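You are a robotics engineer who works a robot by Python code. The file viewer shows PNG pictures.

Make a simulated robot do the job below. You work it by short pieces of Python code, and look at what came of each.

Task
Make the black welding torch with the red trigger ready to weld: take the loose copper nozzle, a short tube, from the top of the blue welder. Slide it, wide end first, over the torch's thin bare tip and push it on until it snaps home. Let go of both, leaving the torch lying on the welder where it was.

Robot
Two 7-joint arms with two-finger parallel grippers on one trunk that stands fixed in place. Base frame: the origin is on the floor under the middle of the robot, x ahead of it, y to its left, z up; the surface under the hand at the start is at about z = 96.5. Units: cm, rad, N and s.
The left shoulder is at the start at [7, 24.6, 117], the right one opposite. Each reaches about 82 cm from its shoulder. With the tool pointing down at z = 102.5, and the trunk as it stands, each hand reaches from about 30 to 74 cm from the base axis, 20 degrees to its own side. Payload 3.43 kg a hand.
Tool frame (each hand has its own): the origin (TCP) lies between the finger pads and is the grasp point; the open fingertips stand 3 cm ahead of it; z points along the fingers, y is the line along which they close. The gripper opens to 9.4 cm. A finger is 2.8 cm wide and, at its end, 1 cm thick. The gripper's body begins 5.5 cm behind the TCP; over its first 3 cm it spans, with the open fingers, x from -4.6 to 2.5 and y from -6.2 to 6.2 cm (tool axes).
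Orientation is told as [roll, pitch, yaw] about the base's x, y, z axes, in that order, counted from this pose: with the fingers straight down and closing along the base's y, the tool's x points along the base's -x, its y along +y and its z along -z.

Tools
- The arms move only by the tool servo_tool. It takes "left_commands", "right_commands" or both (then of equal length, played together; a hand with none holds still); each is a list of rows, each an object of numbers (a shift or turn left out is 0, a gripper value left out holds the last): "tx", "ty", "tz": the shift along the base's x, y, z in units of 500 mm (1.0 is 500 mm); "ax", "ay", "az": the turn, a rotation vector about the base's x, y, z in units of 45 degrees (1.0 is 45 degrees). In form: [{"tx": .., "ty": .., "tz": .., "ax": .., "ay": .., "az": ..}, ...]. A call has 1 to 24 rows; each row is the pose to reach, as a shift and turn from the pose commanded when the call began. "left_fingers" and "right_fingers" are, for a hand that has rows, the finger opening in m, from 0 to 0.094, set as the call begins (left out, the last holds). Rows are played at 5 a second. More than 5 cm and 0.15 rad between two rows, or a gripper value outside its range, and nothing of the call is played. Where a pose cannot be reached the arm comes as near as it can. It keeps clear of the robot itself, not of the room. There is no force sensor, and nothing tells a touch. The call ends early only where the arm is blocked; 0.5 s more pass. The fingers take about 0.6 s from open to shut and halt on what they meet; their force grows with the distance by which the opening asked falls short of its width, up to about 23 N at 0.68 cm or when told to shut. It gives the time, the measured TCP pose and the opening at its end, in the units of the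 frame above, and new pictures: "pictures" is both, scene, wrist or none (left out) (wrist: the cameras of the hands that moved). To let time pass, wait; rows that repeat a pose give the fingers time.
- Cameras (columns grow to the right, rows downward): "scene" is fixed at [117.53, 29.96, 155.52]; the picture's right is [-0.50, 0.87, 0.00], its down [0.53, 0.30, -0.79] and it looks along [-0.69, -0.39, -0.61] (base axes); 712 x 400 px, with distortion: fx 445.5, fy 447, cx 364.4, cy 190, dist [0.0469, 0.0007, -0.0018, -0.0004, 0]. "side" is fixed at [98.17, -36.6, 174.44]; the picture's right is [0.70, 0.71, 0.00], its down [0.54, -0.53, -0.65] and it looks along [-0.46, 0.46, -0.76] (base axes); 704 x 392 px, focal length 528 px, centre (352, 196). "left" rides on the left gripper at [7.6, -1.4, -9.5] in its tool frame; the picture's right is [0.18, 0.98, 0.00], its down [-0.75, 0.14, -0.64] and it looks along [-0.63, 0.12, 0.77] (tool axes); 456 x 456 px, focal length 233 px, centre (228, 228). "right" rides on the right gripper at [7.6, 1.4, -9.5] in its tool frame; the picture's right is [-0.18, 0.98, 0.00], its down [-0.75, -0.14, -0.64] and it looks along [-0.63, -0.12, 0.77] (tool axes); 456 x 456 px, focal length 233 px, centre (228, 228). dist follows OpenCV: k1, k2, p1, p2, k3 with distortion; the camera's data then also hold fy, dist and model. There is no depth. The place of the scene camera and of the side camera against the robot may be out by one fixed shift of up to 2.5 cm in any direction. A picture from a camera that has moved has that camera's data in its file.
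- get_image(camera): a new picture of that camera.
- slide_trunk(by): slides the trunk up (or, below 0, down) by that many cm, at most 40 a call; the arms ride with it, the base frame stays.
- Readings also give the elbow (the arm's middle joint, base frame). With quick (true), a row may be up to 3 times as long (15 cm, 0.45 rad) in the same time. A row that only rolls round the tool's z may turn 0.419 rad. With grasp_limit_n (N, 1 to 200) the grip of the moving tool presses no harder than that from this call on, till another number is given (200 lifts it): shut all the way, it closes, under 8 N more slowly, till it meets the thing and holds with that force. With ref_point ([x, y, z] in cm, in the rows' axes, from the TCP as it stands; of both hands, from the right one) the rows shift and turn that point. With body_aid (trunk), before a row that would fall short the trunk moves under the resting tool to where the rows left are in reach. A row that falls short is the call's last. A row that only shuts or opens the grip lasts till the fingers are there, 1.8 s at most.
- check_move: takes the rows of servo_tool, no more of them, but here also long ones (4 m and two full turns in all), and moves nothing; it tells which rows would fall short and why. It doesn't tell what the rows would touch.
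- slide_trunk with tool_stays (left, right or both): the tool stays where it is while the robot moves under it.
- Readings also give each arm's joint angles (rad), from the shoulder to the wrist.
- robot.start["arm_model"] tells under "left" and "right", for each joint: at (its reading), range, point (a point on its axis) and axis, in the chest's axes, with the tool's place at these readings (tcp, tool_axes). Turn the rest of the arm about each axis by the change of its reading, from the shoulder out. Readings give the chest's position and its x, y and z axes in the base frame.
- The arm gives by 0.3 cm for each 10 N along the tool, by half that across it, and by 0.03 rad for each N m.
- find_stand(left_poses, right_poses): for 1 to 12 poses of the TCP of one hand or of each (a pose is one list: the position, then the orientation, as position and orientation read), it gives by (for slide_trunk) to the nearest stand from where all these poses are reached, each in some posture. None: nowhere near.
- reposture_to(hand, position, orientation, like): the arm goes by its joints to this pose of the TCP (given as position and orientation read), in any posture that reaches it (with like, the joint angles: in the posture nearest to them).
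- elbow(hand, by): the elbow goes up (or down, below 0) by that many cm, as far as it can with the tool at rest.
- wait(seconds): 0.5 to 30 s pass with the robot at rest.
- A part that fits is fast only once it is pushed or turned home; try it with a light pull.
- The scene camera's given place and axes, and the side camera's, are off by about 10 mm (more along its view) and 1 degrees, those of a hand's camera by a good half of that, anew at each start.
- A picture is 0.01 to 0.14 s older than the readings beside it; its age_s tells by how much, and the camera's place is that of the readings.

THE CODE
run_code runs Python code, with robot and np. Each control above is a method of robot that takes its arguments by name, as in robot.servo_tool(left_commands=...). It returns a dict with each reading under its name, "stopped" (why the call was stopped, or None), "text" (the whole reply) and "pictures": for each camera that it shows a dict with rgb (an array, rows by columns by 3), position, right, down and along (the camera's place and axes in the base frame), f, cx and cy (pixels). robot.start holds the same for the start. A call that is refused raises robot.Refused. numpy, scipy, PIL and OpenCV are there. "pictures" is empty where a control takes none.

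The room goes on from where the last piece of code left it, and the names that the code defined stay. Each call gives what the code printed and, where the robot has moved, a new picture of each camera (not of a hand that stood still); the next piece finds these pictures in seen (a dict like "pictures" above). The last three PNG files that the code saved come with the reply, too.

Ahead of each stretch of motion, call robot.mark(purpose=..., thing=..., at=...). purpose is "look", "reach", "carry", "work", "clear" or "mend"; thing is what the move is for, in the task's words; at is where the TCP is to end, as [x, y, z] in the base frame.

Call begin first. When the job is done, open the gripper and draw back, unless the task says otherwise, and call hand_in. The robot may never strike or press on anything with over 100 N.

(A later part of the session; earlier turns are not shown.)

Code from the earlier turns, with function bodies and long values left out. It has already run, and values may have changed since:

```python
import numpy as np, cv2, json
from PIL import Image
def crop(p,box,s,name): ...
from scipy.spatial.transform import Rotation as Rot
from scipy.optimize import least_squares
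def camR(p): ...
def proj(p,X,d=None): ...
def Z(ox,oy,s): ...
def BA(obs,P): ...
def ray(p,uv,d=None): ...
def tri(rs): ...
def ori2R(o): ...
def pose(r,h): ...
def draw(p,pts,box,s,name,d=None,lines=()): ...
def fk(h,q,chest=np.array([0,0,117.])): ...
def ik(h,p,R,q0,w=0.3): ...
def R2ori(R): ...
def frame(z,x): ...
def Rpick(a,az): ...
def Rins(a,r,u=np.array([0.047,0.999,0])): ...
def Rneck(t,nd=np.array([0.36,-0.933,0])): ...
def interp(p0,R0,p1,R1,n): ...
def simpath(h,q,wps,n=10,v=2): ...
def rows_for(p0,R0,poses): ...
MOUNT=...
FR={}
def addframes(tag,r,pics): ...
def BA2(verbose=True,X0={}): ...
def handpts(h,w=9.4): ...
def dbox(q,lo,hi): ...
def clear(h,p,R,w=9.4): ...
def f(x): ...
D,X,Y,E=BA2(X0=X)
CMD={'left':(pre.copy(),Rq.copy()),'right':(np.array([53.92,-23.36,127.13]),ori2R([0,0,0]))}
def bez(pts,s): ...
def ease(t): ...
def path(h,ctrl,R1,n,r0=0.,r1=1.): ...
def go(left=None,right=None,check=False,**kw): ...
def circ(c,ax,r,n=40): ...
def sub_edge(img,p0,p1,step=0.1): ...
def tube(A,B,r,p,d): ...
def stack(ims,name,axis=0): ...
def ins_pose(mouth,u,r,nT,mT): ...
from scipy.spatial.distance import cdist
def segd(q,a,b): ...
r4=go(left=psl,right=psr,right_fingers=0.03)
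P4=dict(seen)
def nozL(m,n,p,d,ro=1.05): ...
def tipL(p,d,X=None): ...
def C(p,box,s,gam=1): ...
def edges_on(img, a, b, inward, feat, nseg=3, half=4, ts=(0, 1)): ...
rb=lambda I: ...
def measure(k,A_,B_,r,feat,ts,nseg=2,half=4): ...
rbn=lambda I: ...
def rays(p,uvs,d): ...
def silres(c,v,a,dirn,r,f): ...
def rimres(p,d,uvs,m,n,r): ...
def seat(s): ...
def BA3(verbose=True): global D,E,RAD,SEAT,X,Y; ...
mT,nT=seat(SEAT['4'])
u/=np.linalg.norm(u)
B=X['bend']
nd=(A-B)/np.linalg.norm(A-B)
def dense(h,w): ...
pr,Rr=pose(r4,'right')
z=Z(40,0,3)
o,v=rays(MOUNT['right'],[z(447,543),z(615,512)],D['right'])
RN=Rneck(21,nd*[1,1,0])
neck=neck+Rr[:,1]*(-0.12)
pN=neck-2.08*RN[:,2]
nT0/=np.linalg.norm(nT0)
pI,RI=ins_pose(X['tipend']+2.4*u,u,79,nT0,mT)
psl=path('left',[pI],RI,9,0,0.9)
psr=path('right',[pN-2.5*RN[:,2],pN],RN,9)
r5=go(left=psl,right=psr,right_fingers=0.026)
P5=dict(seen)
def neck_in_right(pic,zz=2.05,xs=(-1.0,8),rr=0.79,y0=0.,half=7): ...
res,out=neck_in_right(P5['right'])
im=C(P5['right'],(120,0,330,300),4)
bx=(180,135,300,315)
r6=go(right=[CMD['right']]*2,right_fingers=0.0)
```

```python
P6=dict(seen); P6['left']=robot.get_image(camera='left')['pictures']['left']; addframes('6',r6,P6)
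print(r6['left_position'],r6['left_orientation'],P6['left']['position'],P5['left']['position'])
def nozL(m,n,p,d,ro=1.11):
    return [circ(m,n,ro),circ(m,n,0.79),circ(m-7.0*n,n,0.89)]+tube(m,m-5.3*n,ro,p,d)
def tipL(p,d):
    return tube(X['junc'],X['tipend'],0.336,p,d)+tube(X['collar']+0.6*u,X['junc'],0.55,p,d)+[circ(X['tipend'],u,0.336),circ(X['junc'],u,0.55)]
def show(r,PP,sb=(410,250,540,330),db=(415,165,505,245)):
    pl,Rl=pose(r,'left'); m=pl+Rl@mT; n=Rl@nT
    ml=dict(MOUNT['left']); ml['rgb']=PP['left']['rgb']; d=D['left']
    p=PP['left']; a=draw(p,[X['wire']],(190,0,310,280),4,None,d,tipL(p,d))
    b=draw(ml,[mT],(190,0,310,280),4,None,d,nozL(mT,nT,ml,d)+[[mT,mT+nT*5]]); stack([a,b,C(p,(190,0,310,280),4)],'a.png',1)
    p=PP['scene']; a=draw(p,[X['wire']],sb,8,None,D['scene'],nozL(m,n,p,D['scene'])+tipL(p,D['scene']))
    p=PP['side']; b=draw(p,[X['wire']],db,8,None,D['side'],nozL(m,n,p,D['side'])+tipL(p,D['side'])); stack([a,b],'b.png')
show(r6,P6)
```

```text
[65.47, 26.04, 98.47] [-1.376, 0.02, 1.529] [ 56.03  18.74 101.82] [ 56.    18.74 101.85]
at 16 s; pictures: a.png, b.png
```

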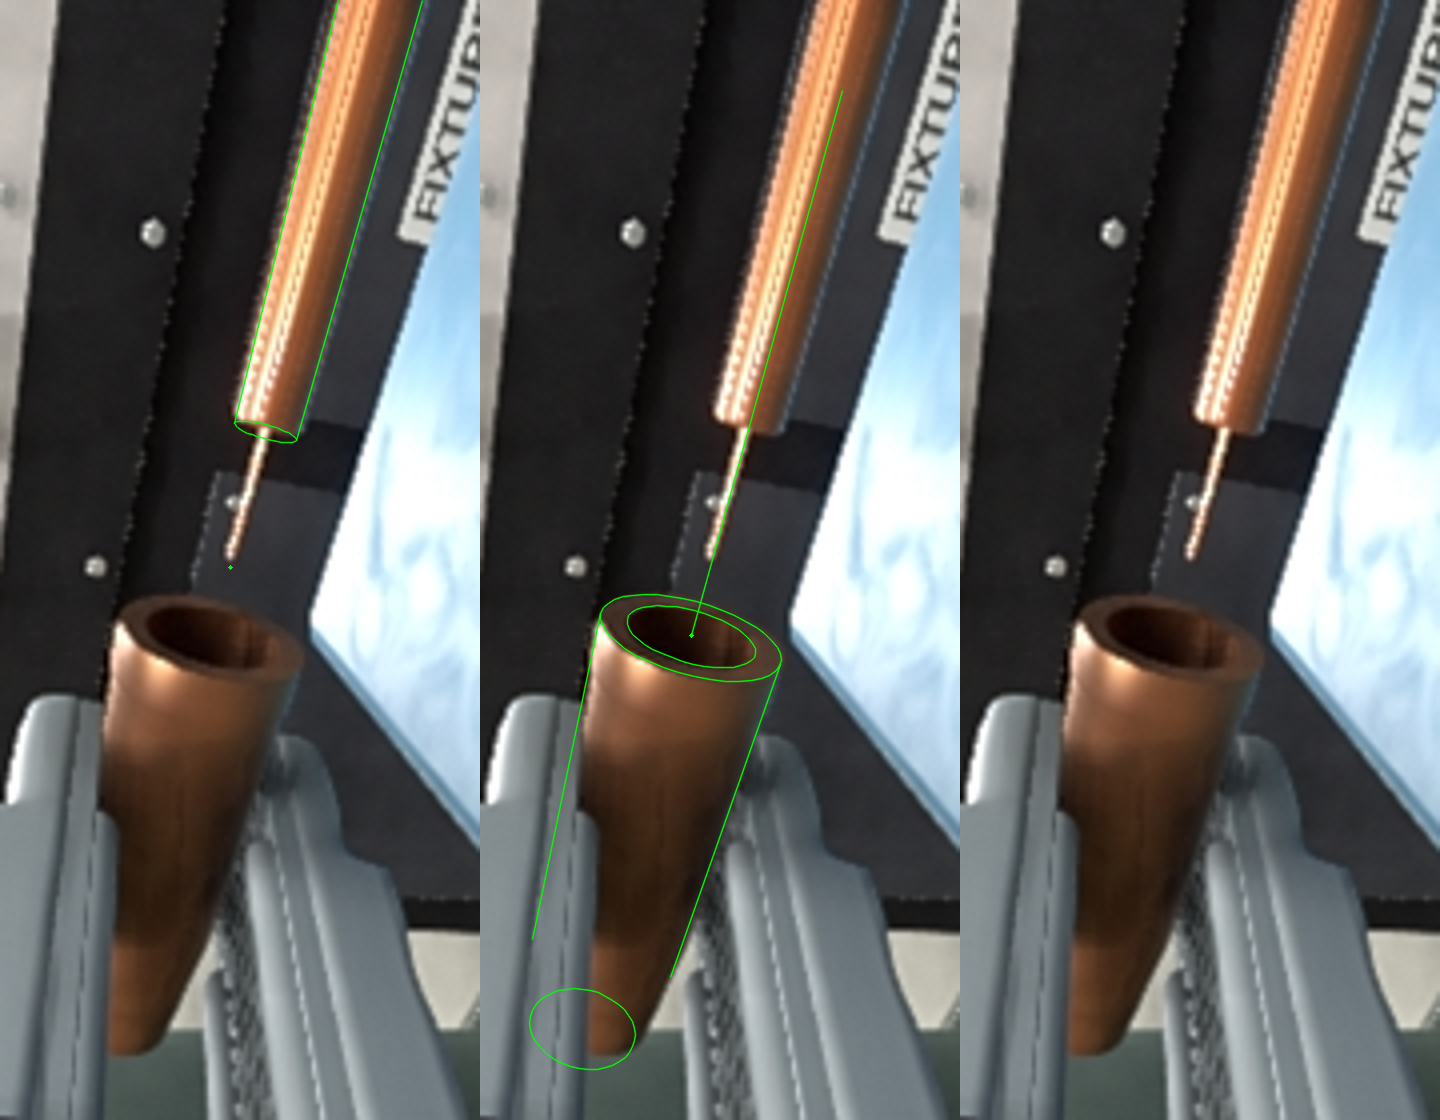

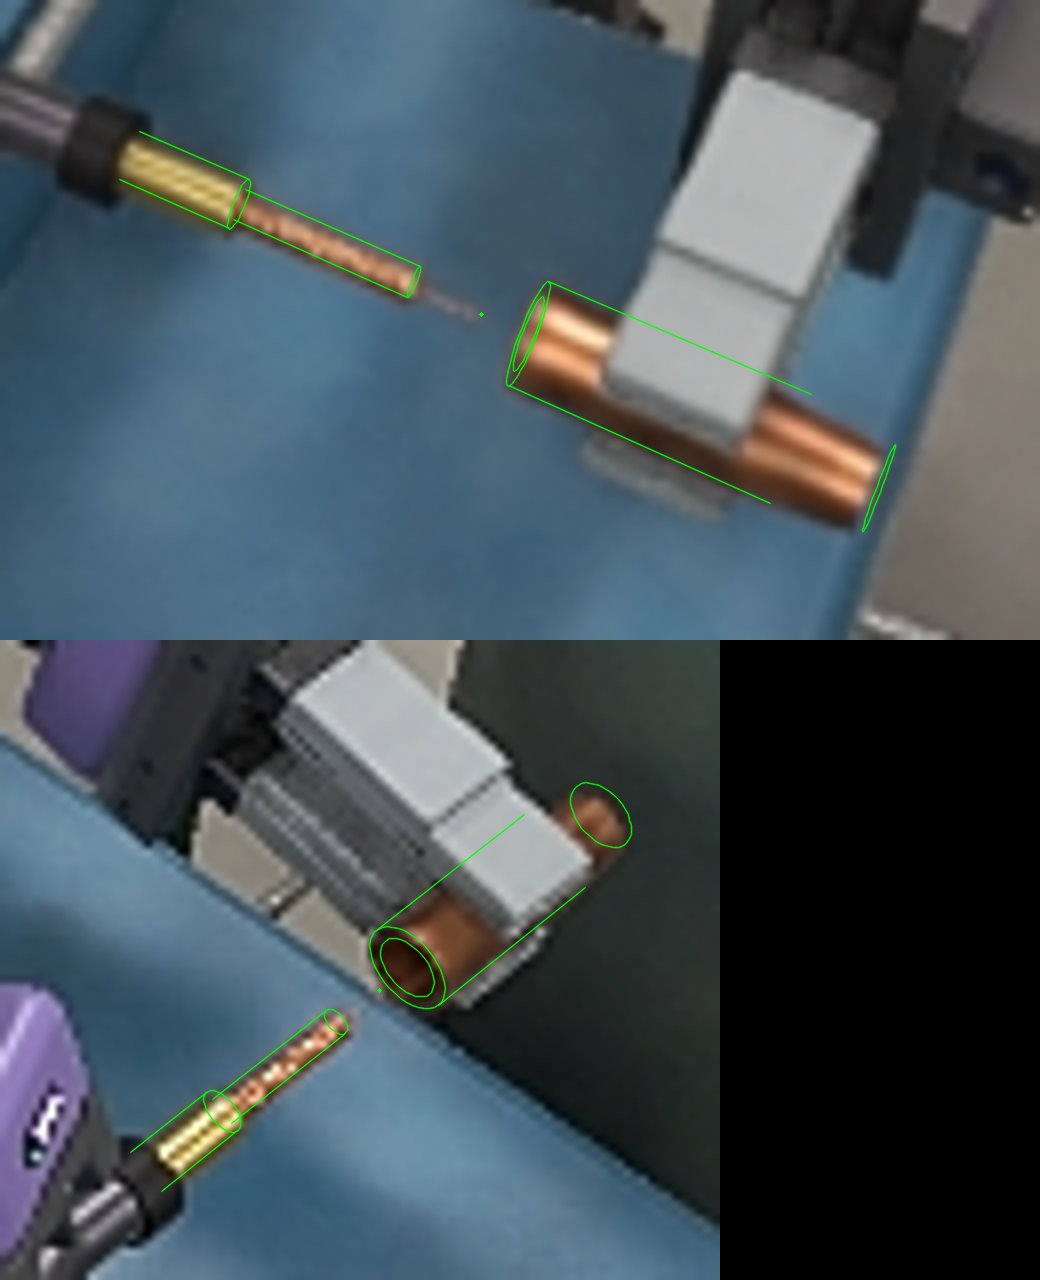

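```python
pl,Rl=pose(r6,'left'); m=pl+Rl@mT; n=Rl@nT
def lcam(r,pic):
    pl,Rl=pose(r,'left'); mm=MOUNT['left']; Rc=camR(mm)@Rl.T
    return dict(position=pl+Rl@mm['position'],right=Rc[0],down=Rc[1],along=Rc[2],f=232.8,cx=228.,cy=228.,rgb=pic['rgb'])
FR['6left']=('left',lcam(r6,P6['left']),FR['6left'][2])
tipobs=[];nozobs=[]
for k,ts,half in[('6scene',(0.1,0.9),2.5),('6side',(0.1,0.9),2.5)]:
    tipobs.append((k,'t',measure(k,X['junc'],X['tipend'],0.336,rb,ts,3,half)))
    tipobs.append((k,'b',measure(k,X['collar']+0.6*u,X['junc'],0.55,rb,(0.2,0.85),1,half)))
e1=measure('6scene',m,m-7*n,1.1,rb,(0.03,0.17),1,3); e2=measure('6scene',m,m-7*n,1.1,rb,(0.66,0.76),1,3); e3=measure('6scene',m-5.3*n,m-7*n,0.98,rb,(0.2,0.7),1,3)
e4=measure('6side',m,m-7*n,1.1,rb,(0.03,0.15),1,3)
z=Z(190-240,0,4)
tl=[z(1191,558),z(1227,428),z(1352,0)]
def f(x):
    a=X['tipend']+[x[0],0,x[1]]; dn=u+[x[2],0,x[3]]; dn/=np.linalg.norm(dn); r=[]
    for k,kind,uv in tipobs:
        c,p,_=FR[k]; o,v=rays(p,uv,D[c]); r+=list(silres(o,v,a,dn,0.336 if kind=='t' else 0.55,p['f'])/0.2)
    p=FR['6left'][1]; o,v=rays(p,tl,D['left']); nn=np.cross(v,dn); nn/=np.linalg.norm(nn,axis=1)[:,None]; r+=list(nn@(a-o)/0.025)
    return r
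s=least_squares(f,np.zeros(4)); print('tip',s.x.round(3),np.round(s.fun,1))
tipP=X['tipend']+[s.x[0],0,s.x[1]]; u2=u+[s.x[2],0,s.x[3]]; u2/=np.linalg.norm(u2)
def f(x):
    a=m+[x[0],0,x[1]]; dn=n+[x[2],0,x[3]]; dn/=np.linalg.norm(dn); r=[]
    for k,uv,rr in[('6scene',e1+e2,x[4]),('6scene',e3,x[5]),('6side',e4,x[4])]:
        c,p,_=FR[k]; o,v=rays(p,uv,D[c]); r+=list(silres(o,v,a,dn,rr,p['f'])/(0.25 if c=='scene' else 0.5))
    p=FR['6left'][1]
    for t,sg in[(0,0.02),(4,0.05)]:
        uv=proj(p,m-t*n,D['left']); o,v=rays(p,uv,D['left']); nn=np.cross(v[0],dn); nn/=np.linalg.norm(nn); r.append(nn@(a-o)/sg)
    return r
s=least_squares(f,[0,0,0,0,1.1,1]); print('noz',s.x.round(3),np.round(s.fun,1))
m2=m+[s.x[0],0,s.x[1]]; n2=n+[s.x[2],0,s.x[3]]; n2/=np.linalg.norm(n2)
off=m2-tipP; print('axial',off@u2,'offset',(off-u2*(off@u2)).round(3),'dir',(-n2-u2).round(3)); print(Rl.T@(m2-pl),Rl.T@n2)
```

```text
6scene [(np.float64(0.7), np.float64(43.3)), (np.float64(0.6), np.float64(48.0)), (np.float64(0.7), np.float64(48.3)), (np.float64(-0.5), np.float64(43.7)), (np.float64(-0.5), np.float64(46.2)), (np.float64(-0.5), np.float64(47.3))]
6scene [(np.float64(0.7), np.float64(37.7)), (np.float64(-0.7), np.float64(31.7))]
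6side [(np.float64(0.7), np.float64(52.3)), (np.float64(0.6), np.float64(45.4)), (np.float64(0.6), np.float64(49.0)), (np.float64(-0.6), np.float64(53.6)), (np.float64(-0.6), np.float64(51.0)), (np.float64(-0.5), np.float64(53.8))]
6side [(np.float64(0.5), np.float64(39.1)), (np.float64(-0.7), np.float64(43.6))]
6scene [(np.float64(0.8), np.float64(32.4)), (np.float64(-0.1), np.float64(24.6))]
6scene [(np.float64(1.7), np.float64(32.3)), (np.float64(-0.3), np.float64(27.8))]
6scene [(np.float64(1.5), np.float64(41.9)), (np.float64(-0.3), np.float64(29.2))]
6side [(np.float64(1.2), np.float64(13.6)), (np.float64(-0.1), np.float64(13.2))]
tip [ 0.087 -0.042  0.009  0.021] [-0.1  0.2 -0.4 -0.9 -0.7 -0.5  0.3 -0.3 -0.8 -0.3 -0.3  0.3  0.3 -0.2
  0.2  0.8  0.2 -0.3  0.6]
noz [ 0.074 -0.026 -0.013  0.005  1.015  0.887] [ 0.9  0.4 -1.  -0.2  0.3 -0.3 -0.5  0.2 -0.   0. ]
axial 2.4488550590946536 offset [ 0.001  0.001 -0.041] dir [ 0.009 -0.    -0.014]
[3.06103702 0.00664724 1.8417844 ] [ 0.99951587  0.02625692 -0.01669156]
at 16 s; pictures: none, as the robot has not moved
```

```python
ua=u+0.7*(u2-u); ua/=np.linalg.norm(ua)
pc,Rc=CMD['left']
dR=Rot.from_rotvec(0.5*np.cross(-n2,ua)).as_matrix(); RJ=dR@Rc
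mT2=Rl.T@(m2-pl)
bias=pl-pc
def at(s): return tipP+ua*s-(dR@Rl)@mT2-bias*0.5   # TCP for the mouth s cm past the tip's end
sface=(X['collar']-X['tipend'])@u+0.6; print('collar face at',sface)
psl=path('left',[at(1.0),at(-2),at(sface+1.2)],RJ,13,0,0.25)
print(go(left=psl,check=True))
robot.mark(purpose='work',thing='slide the copper nozzle over the torch tip',at=psl[-1][0].tolist())
r7=go(left=psl)
print(r7['right_position'],r7['right_gripper_width'])
```

```text
collar face at -6.398892781899344
every row is in reach
left [65.05 18.89 98.39] err [ 0.02  0.52 -0.04] [-0.0082  0.0002  0.0057] w 2.05 [1.854, 0.686, 0.782, 1.847, -0.438, 1.185, 0.332] [30.39, 41.66, 122.02]
stopped None t 19.4 chest [-0.06, 0.23, 117.23]
[68.04, 5.22, 100.18] 1.66
at 19 s; pictures: scene, left, side
```

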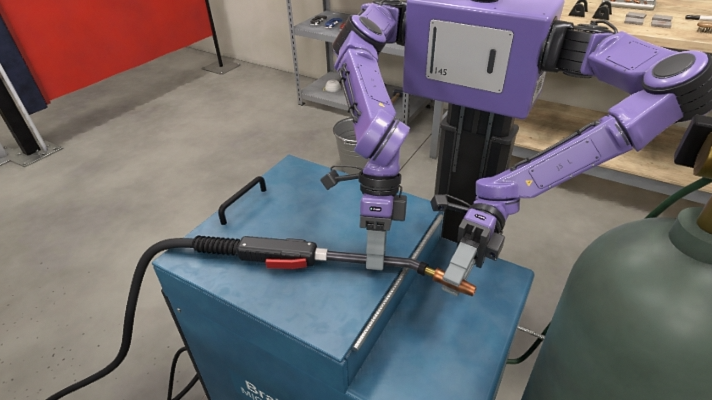

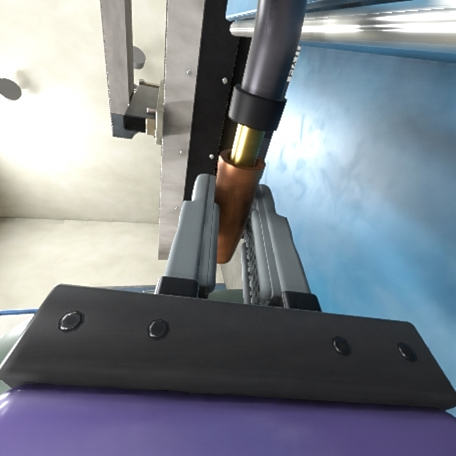

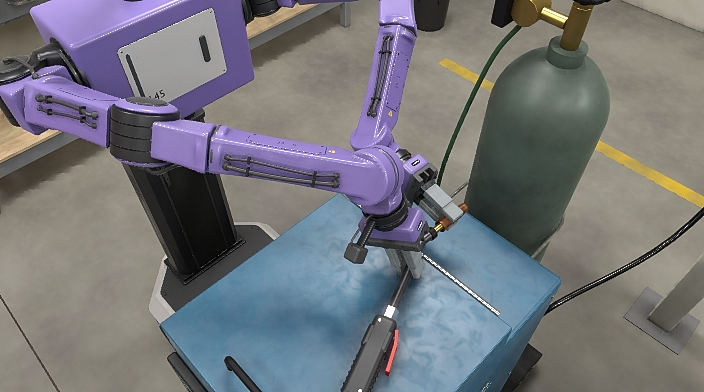

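```python
print(r7['text'])
P7=dict(seen); P7['right']=robot.get_image(camera='right')['pictures']['right']; addframes('7',r7,P7)
show(r7,P7,sb=(350,170,510,310),db=(370,150,490,250))
pl7,Rl7=pose(r7,'left'); pr7,Rr7=pose(r7,'right')
print(cdist(pl7+dense('left',2.1)@Rl7.T,pr7+dense('right',1.6)@Rr7.T).min(),clear('left',pl7,Rl7,2.1))
print(neck_in_right(P6['right'])[0]); print(neck_in_right(P7['right'])[0])
stack([C(P6['right'],(120,0,330,300),3),C(P7['right'],(120,0,330,300),3)],'c.png',1)
for ds in(0,-0.6,-1.2,-1.8,-2.4):
    print(ds,go(left=[(CMD['left'][0]+ua*ds,CMD['left'][1])],check=True))
```

```text
t: 19.4
left_position: [65.05, 18.89, 98.39]
left_orientation: [-1.379, 0.024, 1.54]
left_gripper_width: 2.05
left_joint angles: [1.854, 0.686, 0.782, 1.847, -0.438, 1.185, 0.332]
left_elbow: [30.39, 41.66, 122.02]
right_position: [68.04, 5.22, 100.18]
right_orientation: [-0.365, 0.0, 1.946]
right_gripper_width: 1.66
right_joint angles: [1.766, -0.176, 1.045, 0.623, 1.66, 1.269, 1.588]
right_elbow: [34.91, -17.16, 121.46]
left joints allow a turn about the tool's z of: [2.967, -3.84]
trunk travel left (down, up): [-75.0, 9.0]
chest position: [-0.06, 0.23, 117.23]
chest axes: [[1.0, 0.0005, 0.0006], [-0.0005, 1.0, -0.0009], [-0.0006, 0.0009, 1.0]]
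5.886907728521002 welder 3.8 nozzle 8.7 bottle 11.7
[(array([ 3.19, -0.1 ,  2.05]), np.float64(1.87)), (array([ 5.21, -0.11,  2.05]), np.float64(1.86)), (array([ 6.81, -0.11,  2.05]), np.float64(1.85))]
[(array([ 3.19, -0.1 ,  2.05]), np.float64(1.87)), (array([ 5.21, -0.11,  2.05]), np.float64(1.86)), (array([ 6.81, -0.11,  2.05]), np.float64(1.85))]
0 every row is in reach
-0.6 every row is in reach
-1.2 every row is in reach
-1.8 every row is in reach
-2.4 every row is in reach
at 19 s; pictures: scene, side, a.png, b.png, c.png
```

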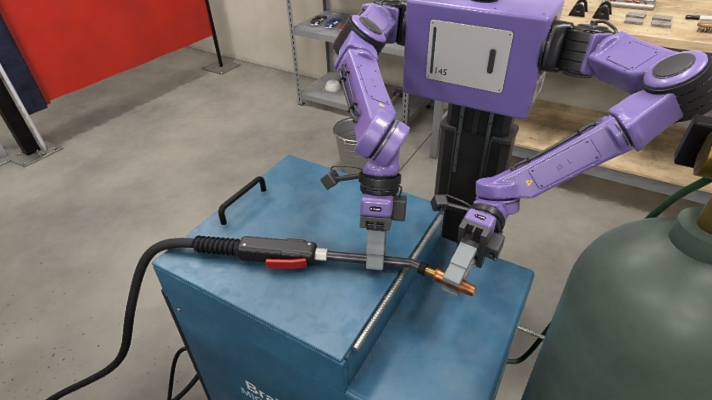

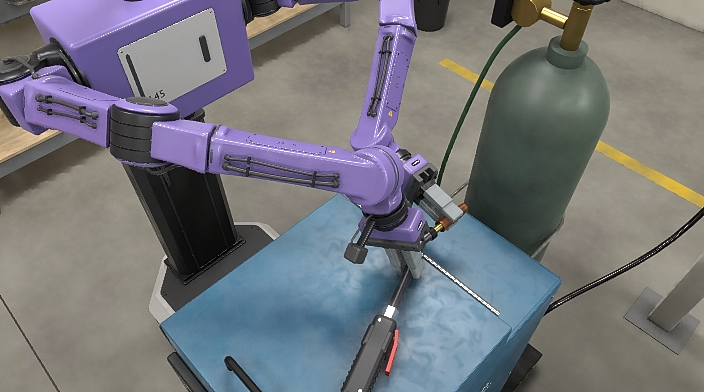

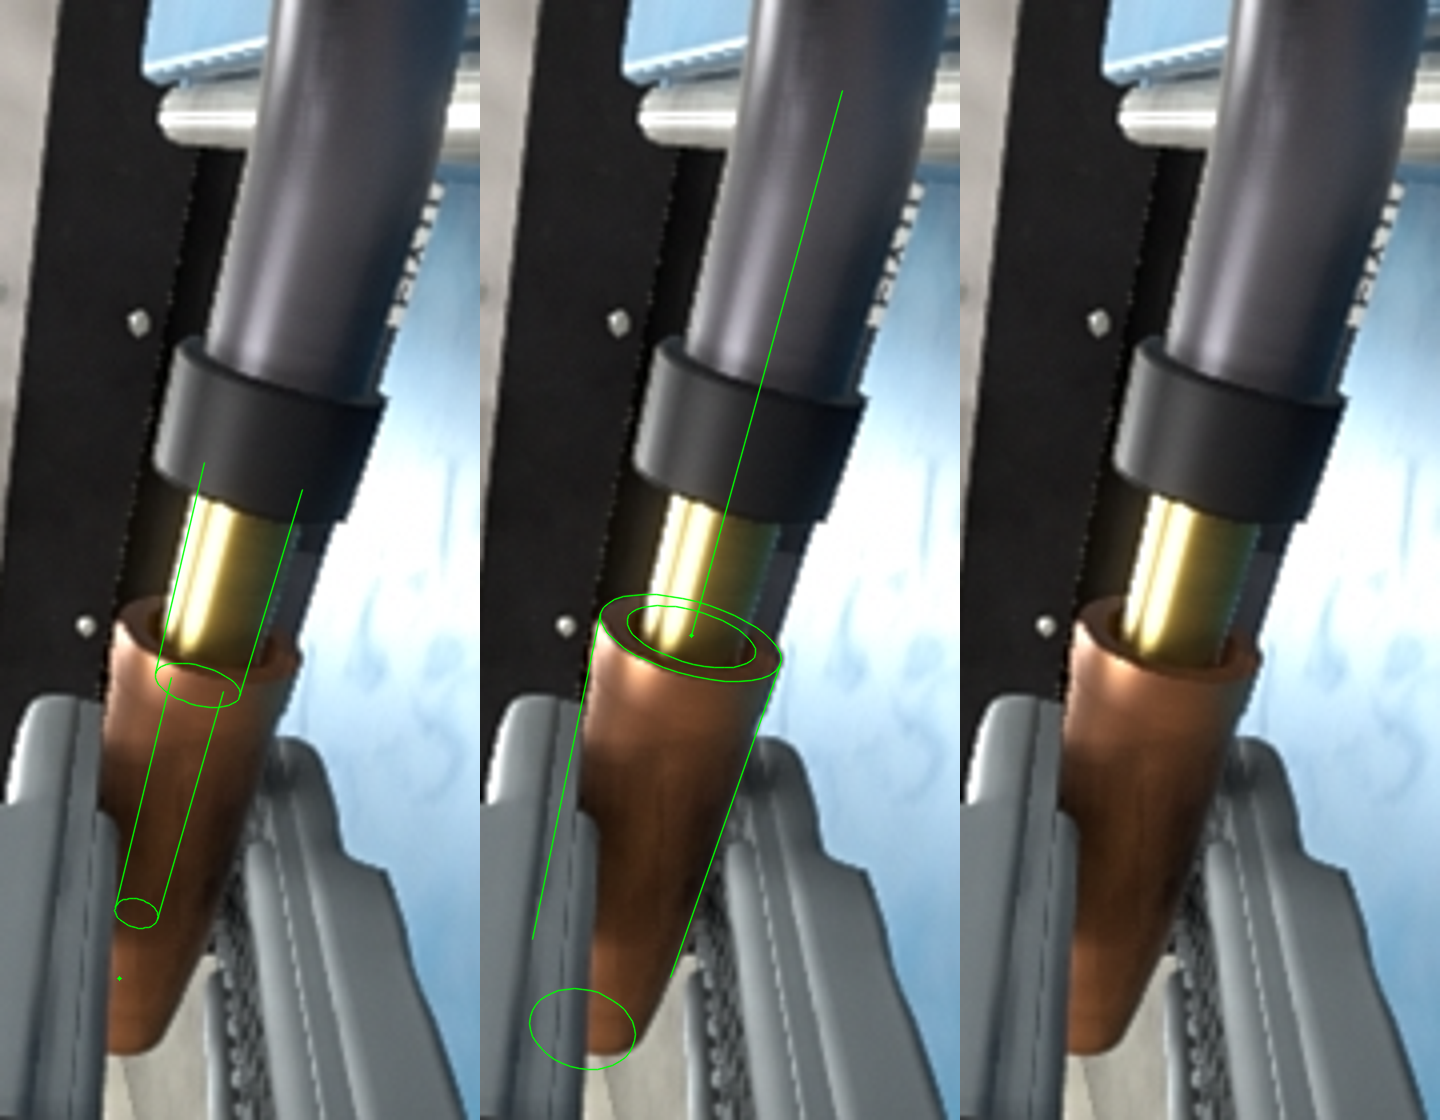

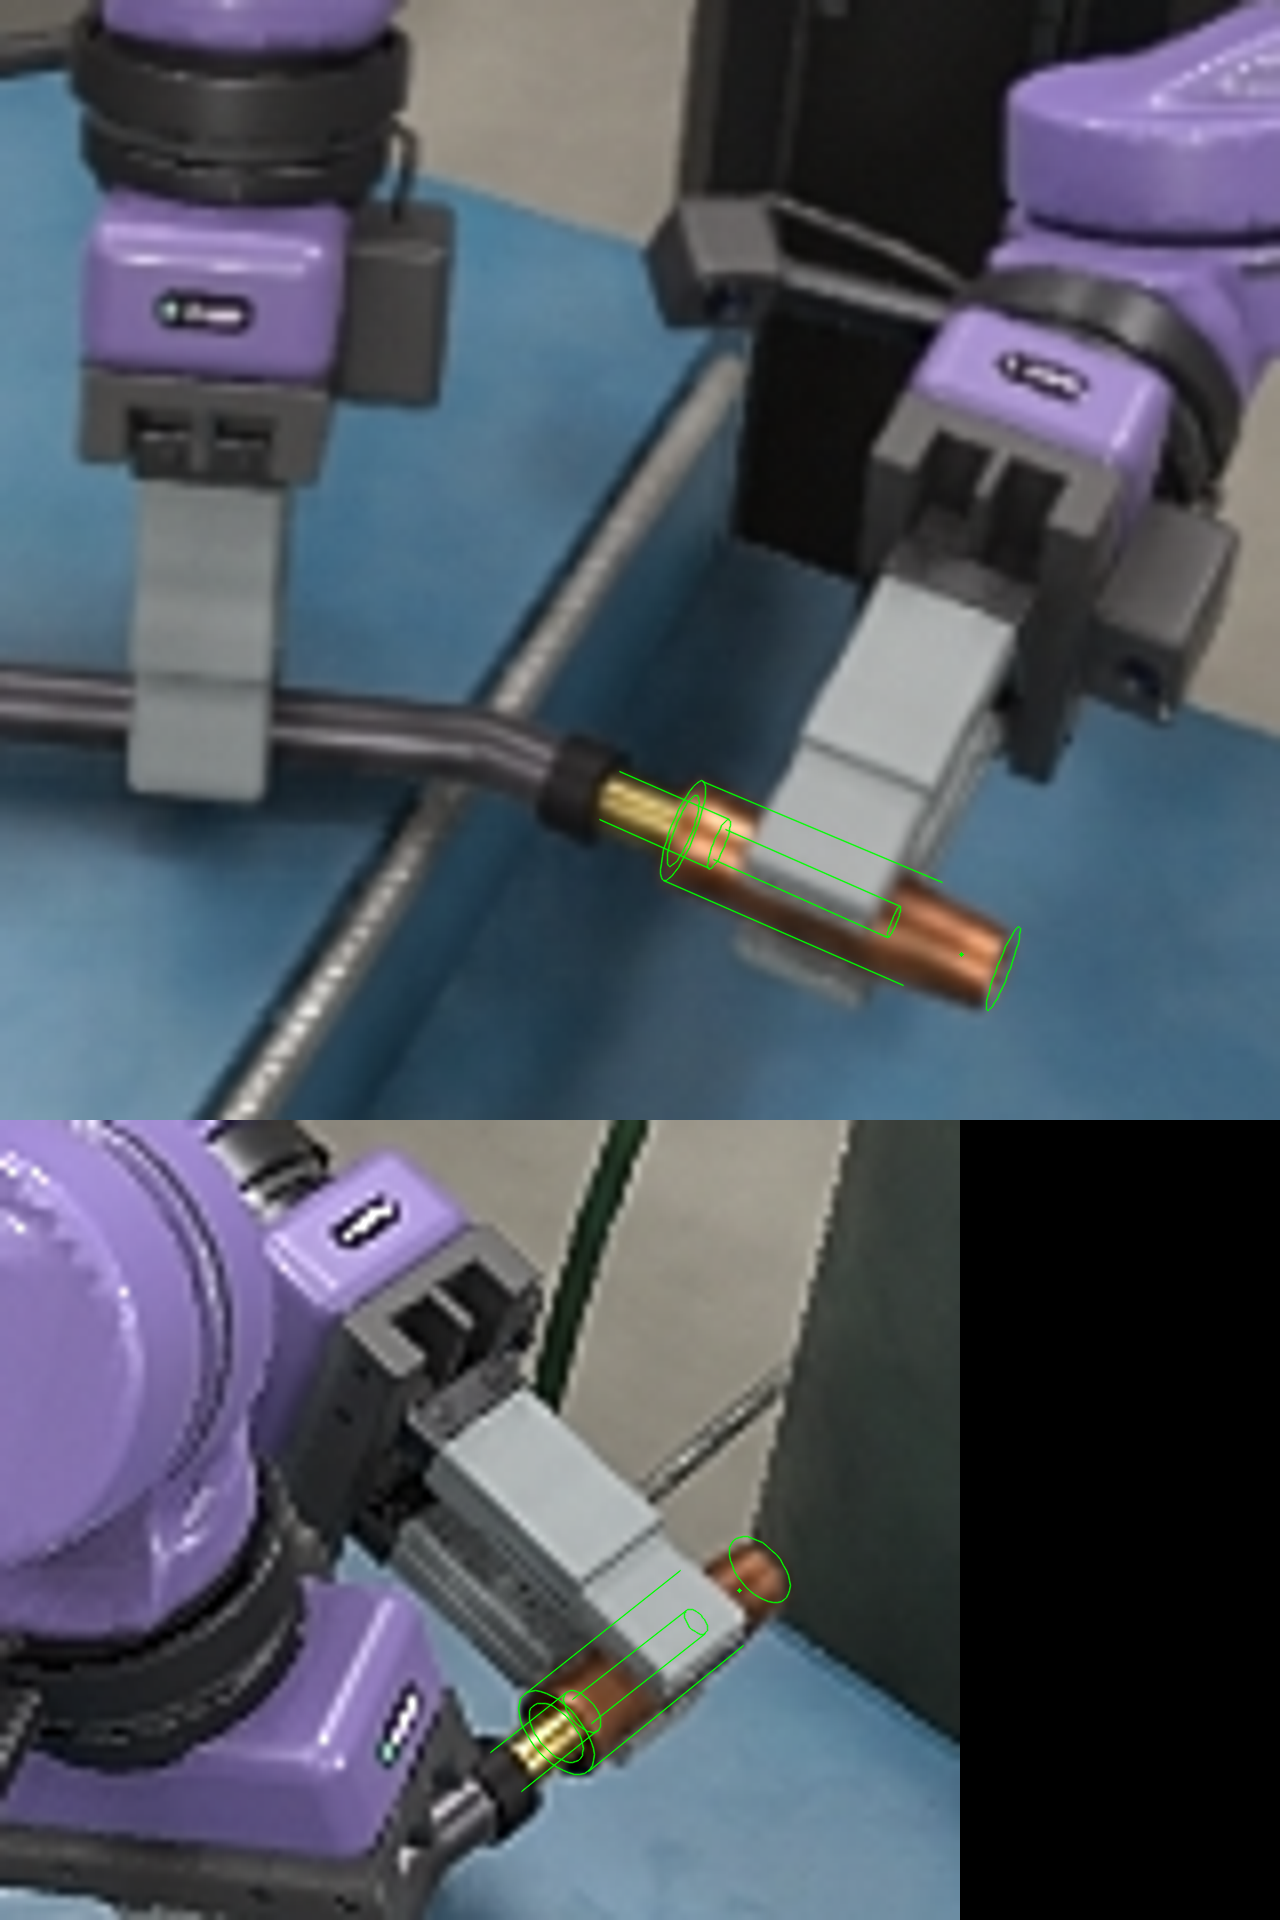

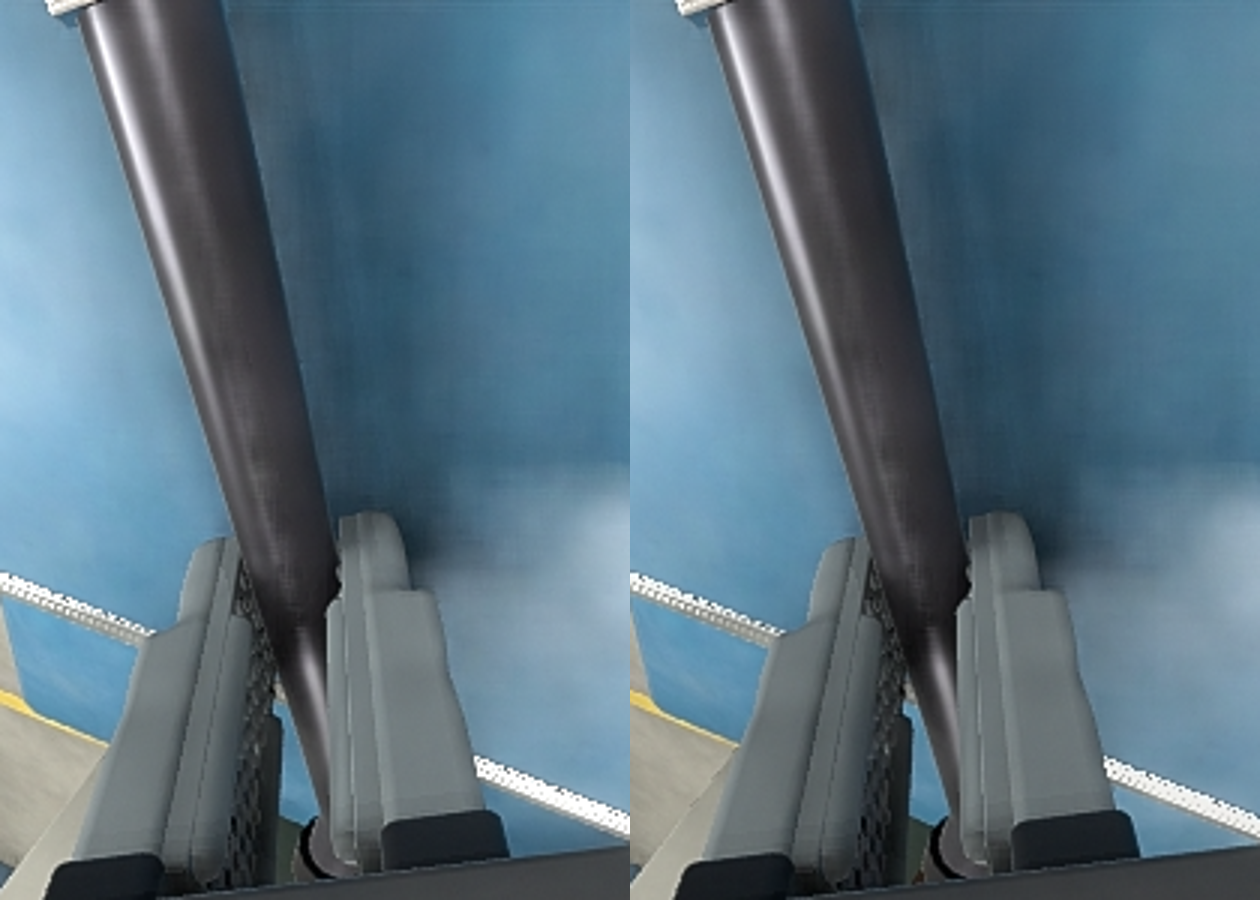

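```python
g=robot.get_image(camera='left')['pictures']['left']
print(g['position'],P7['left']['position'],g['age_s'], CMD['left'][0]+CMD['left'][1]@MOUNT['left']['position'])
for r in(r4,r5,r6,r7):
    print(fk('left',r['left_joint angles'],np.array(r['chest position']))[0].round(2),r['left_position'],r['chest position'],r['chest axes'])
stack([C(P7['left'],(190,60,310,280),4),C(g,(190,60,310,280),4)],'a.png',1)
stack([C(P7['scene'],(340,130,620,320),4),C(P7['side'],(320,60,520,260),4)],'b.png',0)
print(robot.check_move(left_commands=[dict(ty=-0.1)])['text'])
print(robot.check_move(left_commands=[dict(ty=-0.06)])['text'])
```

```text
[ 55.68  11.79 101.84] [ 55.68  11.79 101.84] 0.106 [ 55.74364393  11.20287909 101.67635986]
[64.05 26.78 99.4 ] [63.92, 26.85, 99.33] [0.12, 0.02, 116.99] [[1.0, 0.0, -0.0003], [0.0, 1.0, -0.0002], [0.0003, 0.0002, 1.0]]
[65.41 26.08 98.4 ] [65.44, 26.03, 98.5] [0.02, 0.11, 117.0] [[1.0, 0.0, 0.0003], [0.0, 1.0, 0.0], [-0.0003, 0.0, 1.0]]
[65.43 26.09 98.39] [65.47, 26.04, 98.47] [0.04, 0.12, 116.99] [[1.0, 0.0, 0.0001], [0.0, 1.0, -0.0001], [-0.0001, 0.0001, 1.0]]
[64.94 18.93 98.49] [65.05, 18.89, 98.39] [-0.06, 0.23, 117.23] [[1.0, 0.0005, 0.0006], [-0.0005, 1.0, -0.0009], [-0.0006, 0.0009, 1.0]]
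every row is in reach
every row is in reach
at 19 s; pictures: scene, side, a.png, b.png
```

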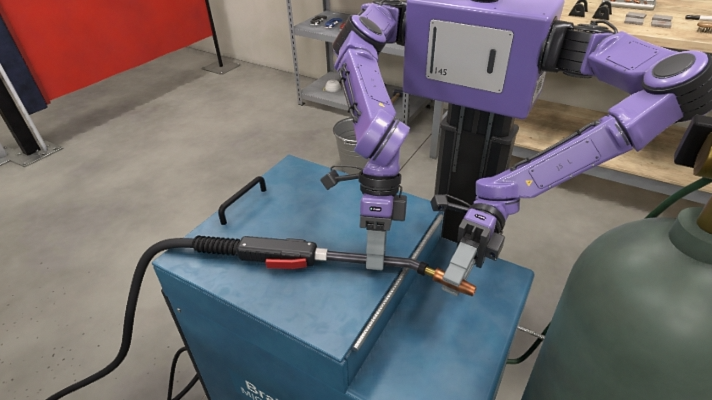

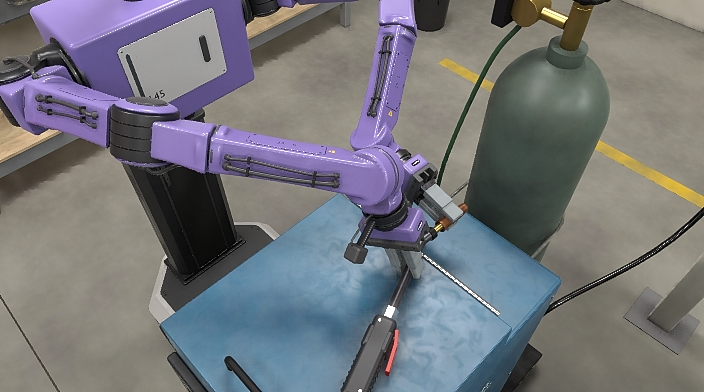

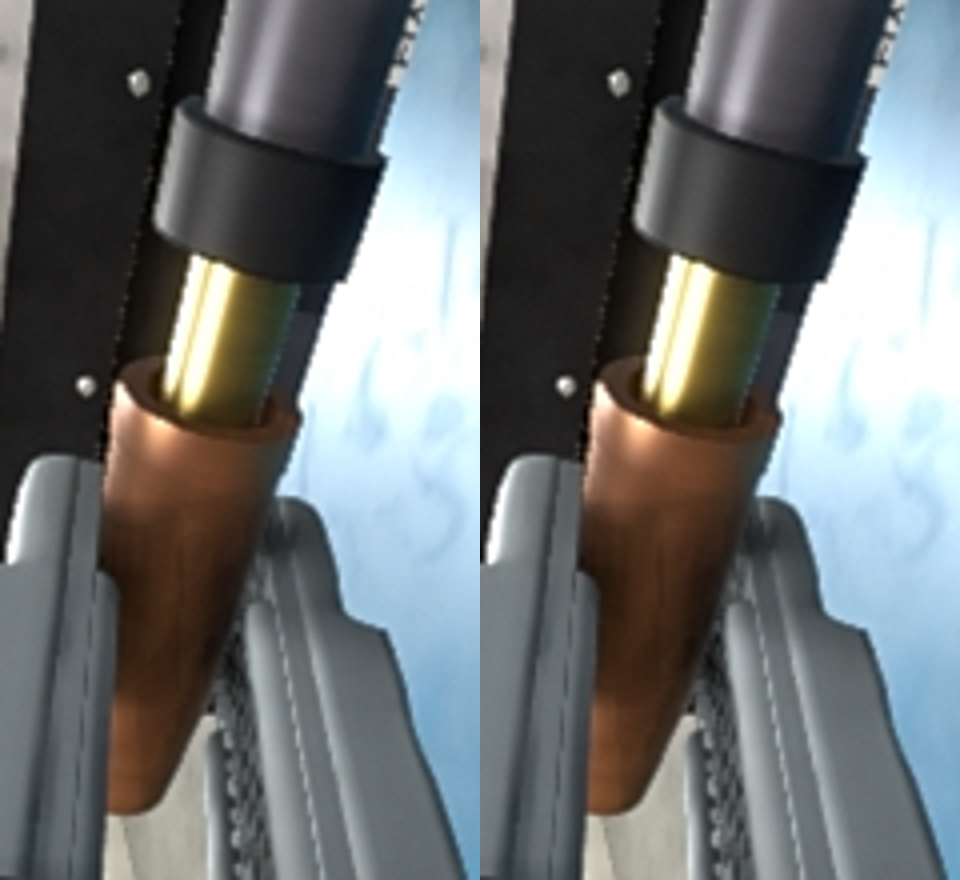

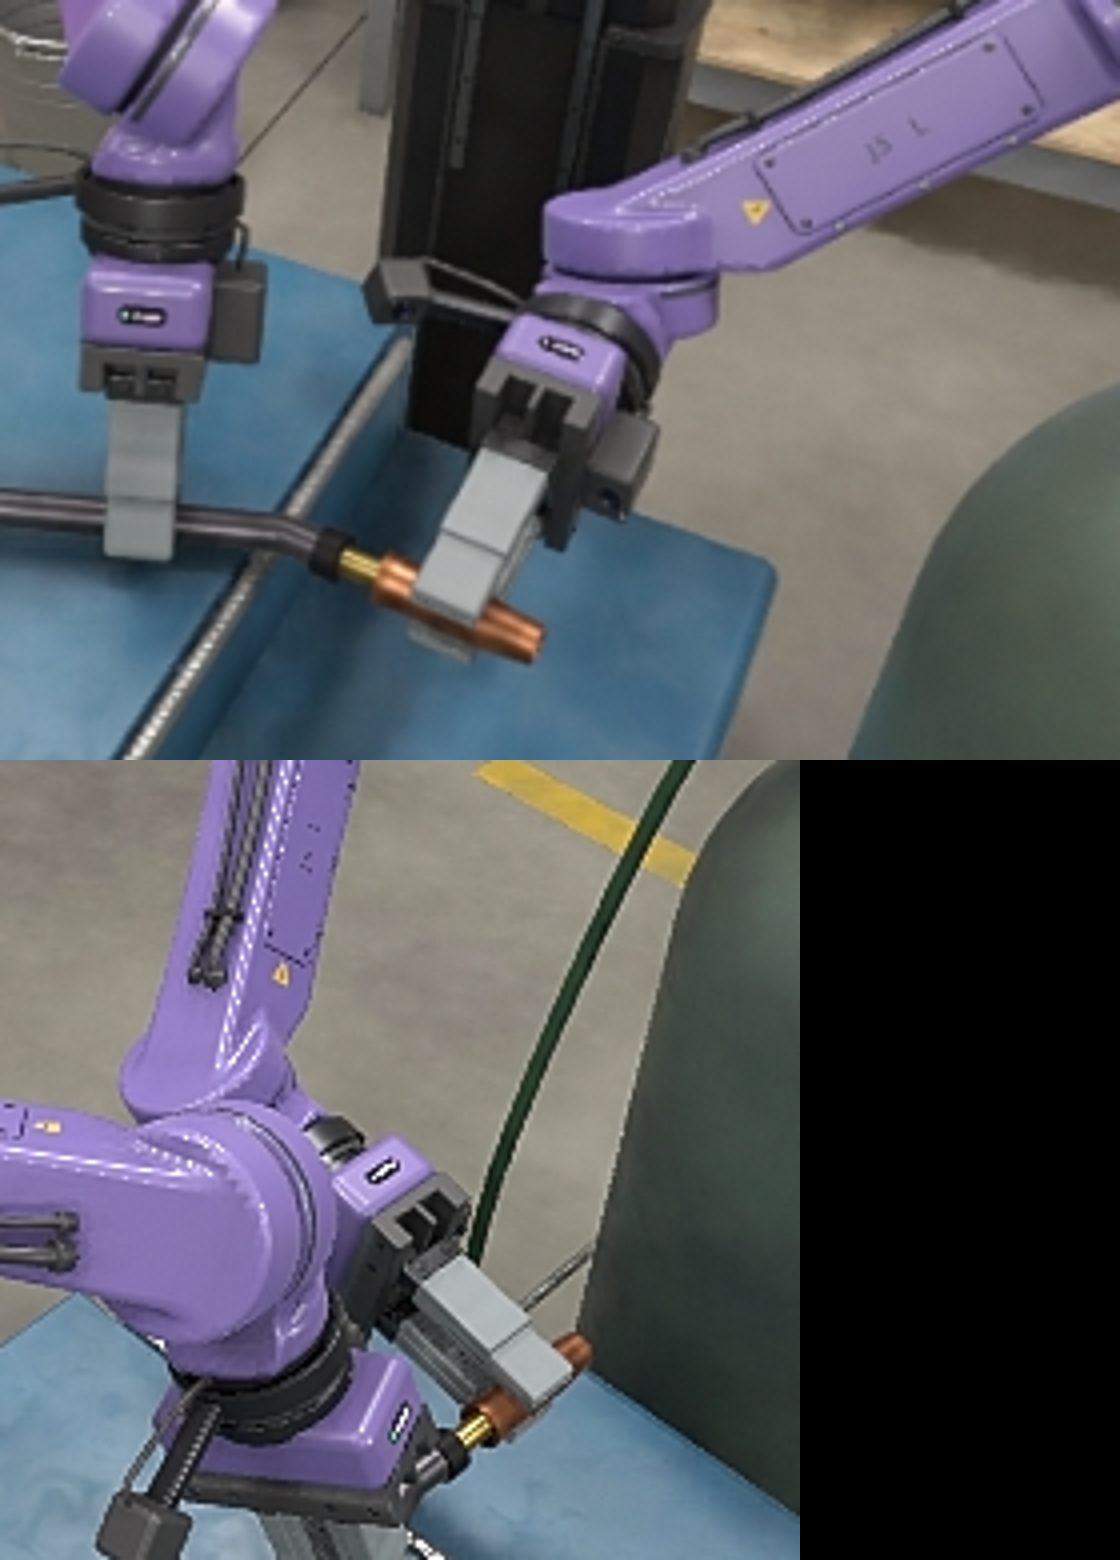

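```python
r8=robot.wait(seconds=0.5); print(r8['text'])
```

```text
t: 19.9
left_position: [65.04, 18.87, 98.39]
left_orientation: [-1.379, 0.024, 1.542]
left_gripper_width: 2.05
left_joint angles: [1.854, 0.686, 0.782, 1.847, -0.438, 1.189, 0.33]
left_elbow: [30.32, 41.4, 122.02]
right_position: [68.03, 5.21, 100.18]
right_orientation: [-0.363, 0.0, 1.946]
right_gripper_width: 1.66
right_joint angles: [1.766, -0.176, 1.045, 0.625, 1.66, 1.269, 1.588]
right_elbow: [34.69, -16.78, 121.06]
trunk travel left (down, up): [-75.0, 9.0]
chest position: [-0.06, 0.24, 117.23]
chest axes: [[1.0, 0.0003, 0.0006], [-0.0003, 1.0, -0.001], [-0.0006, 0.001, 1.0]]
at 20 s; pictures: scene, side
```

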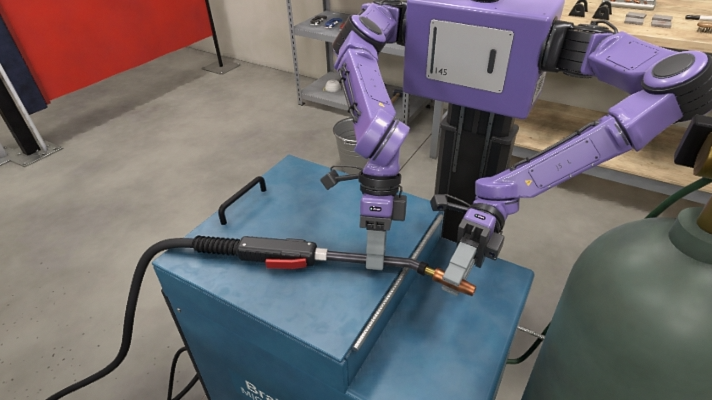

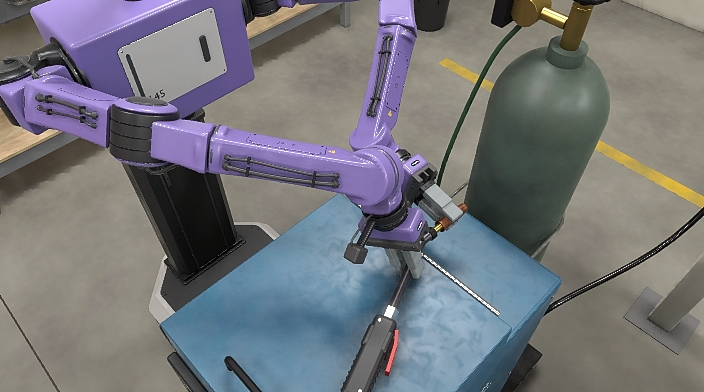

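```python
psl=path('left',[at(sface+0.5)],RJ,4)
robot.mark(purpose='work',thing='push the copper nozzle on towards the collar',at=psl[-1][0].tolist())
r9=go(left=psl); print(r9['text'])
```

```text
left [65.07 18.49 98.53] err [0.08 0.82 0.11] [-0.0042  0.001   0.0147] w 2.05 [1.85, 0.665, 0.785, 1.84, -0.426, 1.21, 0.319] [30.82, 41.1, 121.86]
stopped None t 21.1 chest [-0.09, 0.24, 117.23]
t: 21.1
left_position: [65.07, 18.49, 98.53]
left_orientation: [-1.378, 0.02, 1.549]
left_gripper_width: 2.05
left_joint angles: [1.85, 0.665, 0.785, 1.84, -0.426, 1.21, 0.319]
left_elbow: [30.82, 41.1, 121.86]
right_position: [68.09, 4.91, 100.06]
right_orientation: [-0.363, 0.004, 1.947]
right_gripper_width: 1.66
right_joint angles: [1.765, -0.176, 1.044, 0.618, 1.658, 1.274, 1.581]
right_elbow: [34.68, -17.24, 121.44]
left joints allow a turn about the tool's z of: [2.967, -3.84]
trunk travel left (down, up): [-75.0, 9.0]
chest position: [-0.09, 0.24, 117.23]
chest axes: [[1.0, 0.0001, 0.0009], [-0.0001, 1.0, -0.001], [-0.0009, 0.001, 1.0]]
at 21 s; pictures: scene, left, side
```

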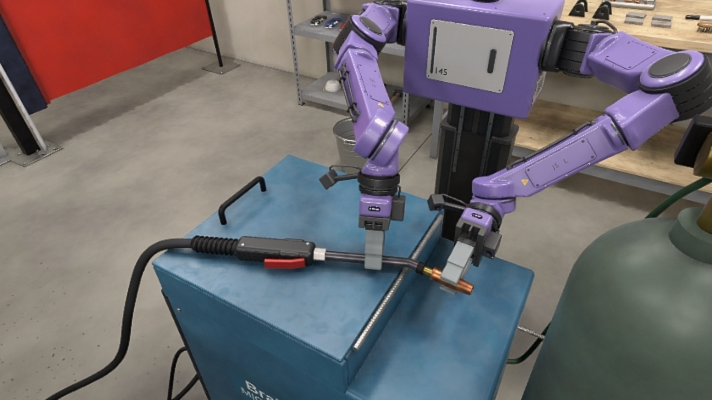

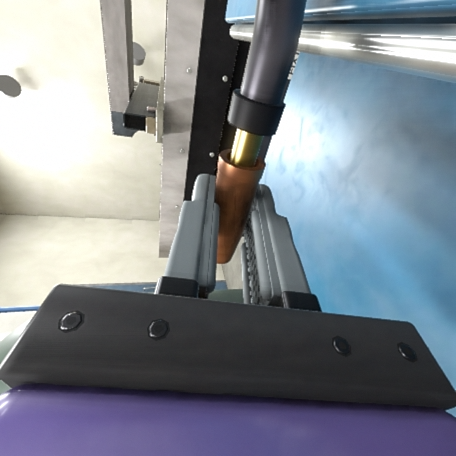

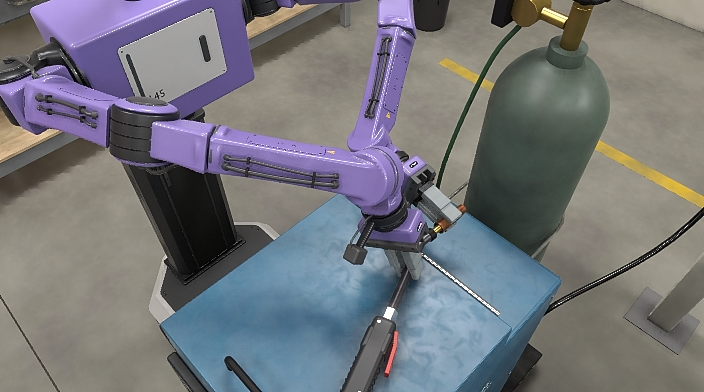

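```python
P9=dict(seen); P9['right']=robot.get_image(camera='right')['pictures']['right']; addframes('9',r9,P9)
bx=(200,60,310,200)
stack([C(P7['left'],bx,6,.65),C(P9['left'],bx,6,.65)],'a.png',1)
stack([C(P7['scene'],(405,250,485,305),12,.8),C(P9['scene'],(405,250,485,305),12,.8)],'b.png',0)
stack([C(P7['right'],(120,0,330,300),3),C(P9['right'],(120,0,330,300),3)],'c.png',1)
print(neck_in_right(P9['right'])[0])
```

```text
[(array([ 3.19, -0.1 ,  2.05]), np.float64(1.9)), (array([ 5.21, -0.1 ,  2.05]), np.float64(1.86)), (array([ 6.81, -0.11,  2.05]), np.float64(1.9))]
at 21 s; pictures: a.png, b.png, c.png
```

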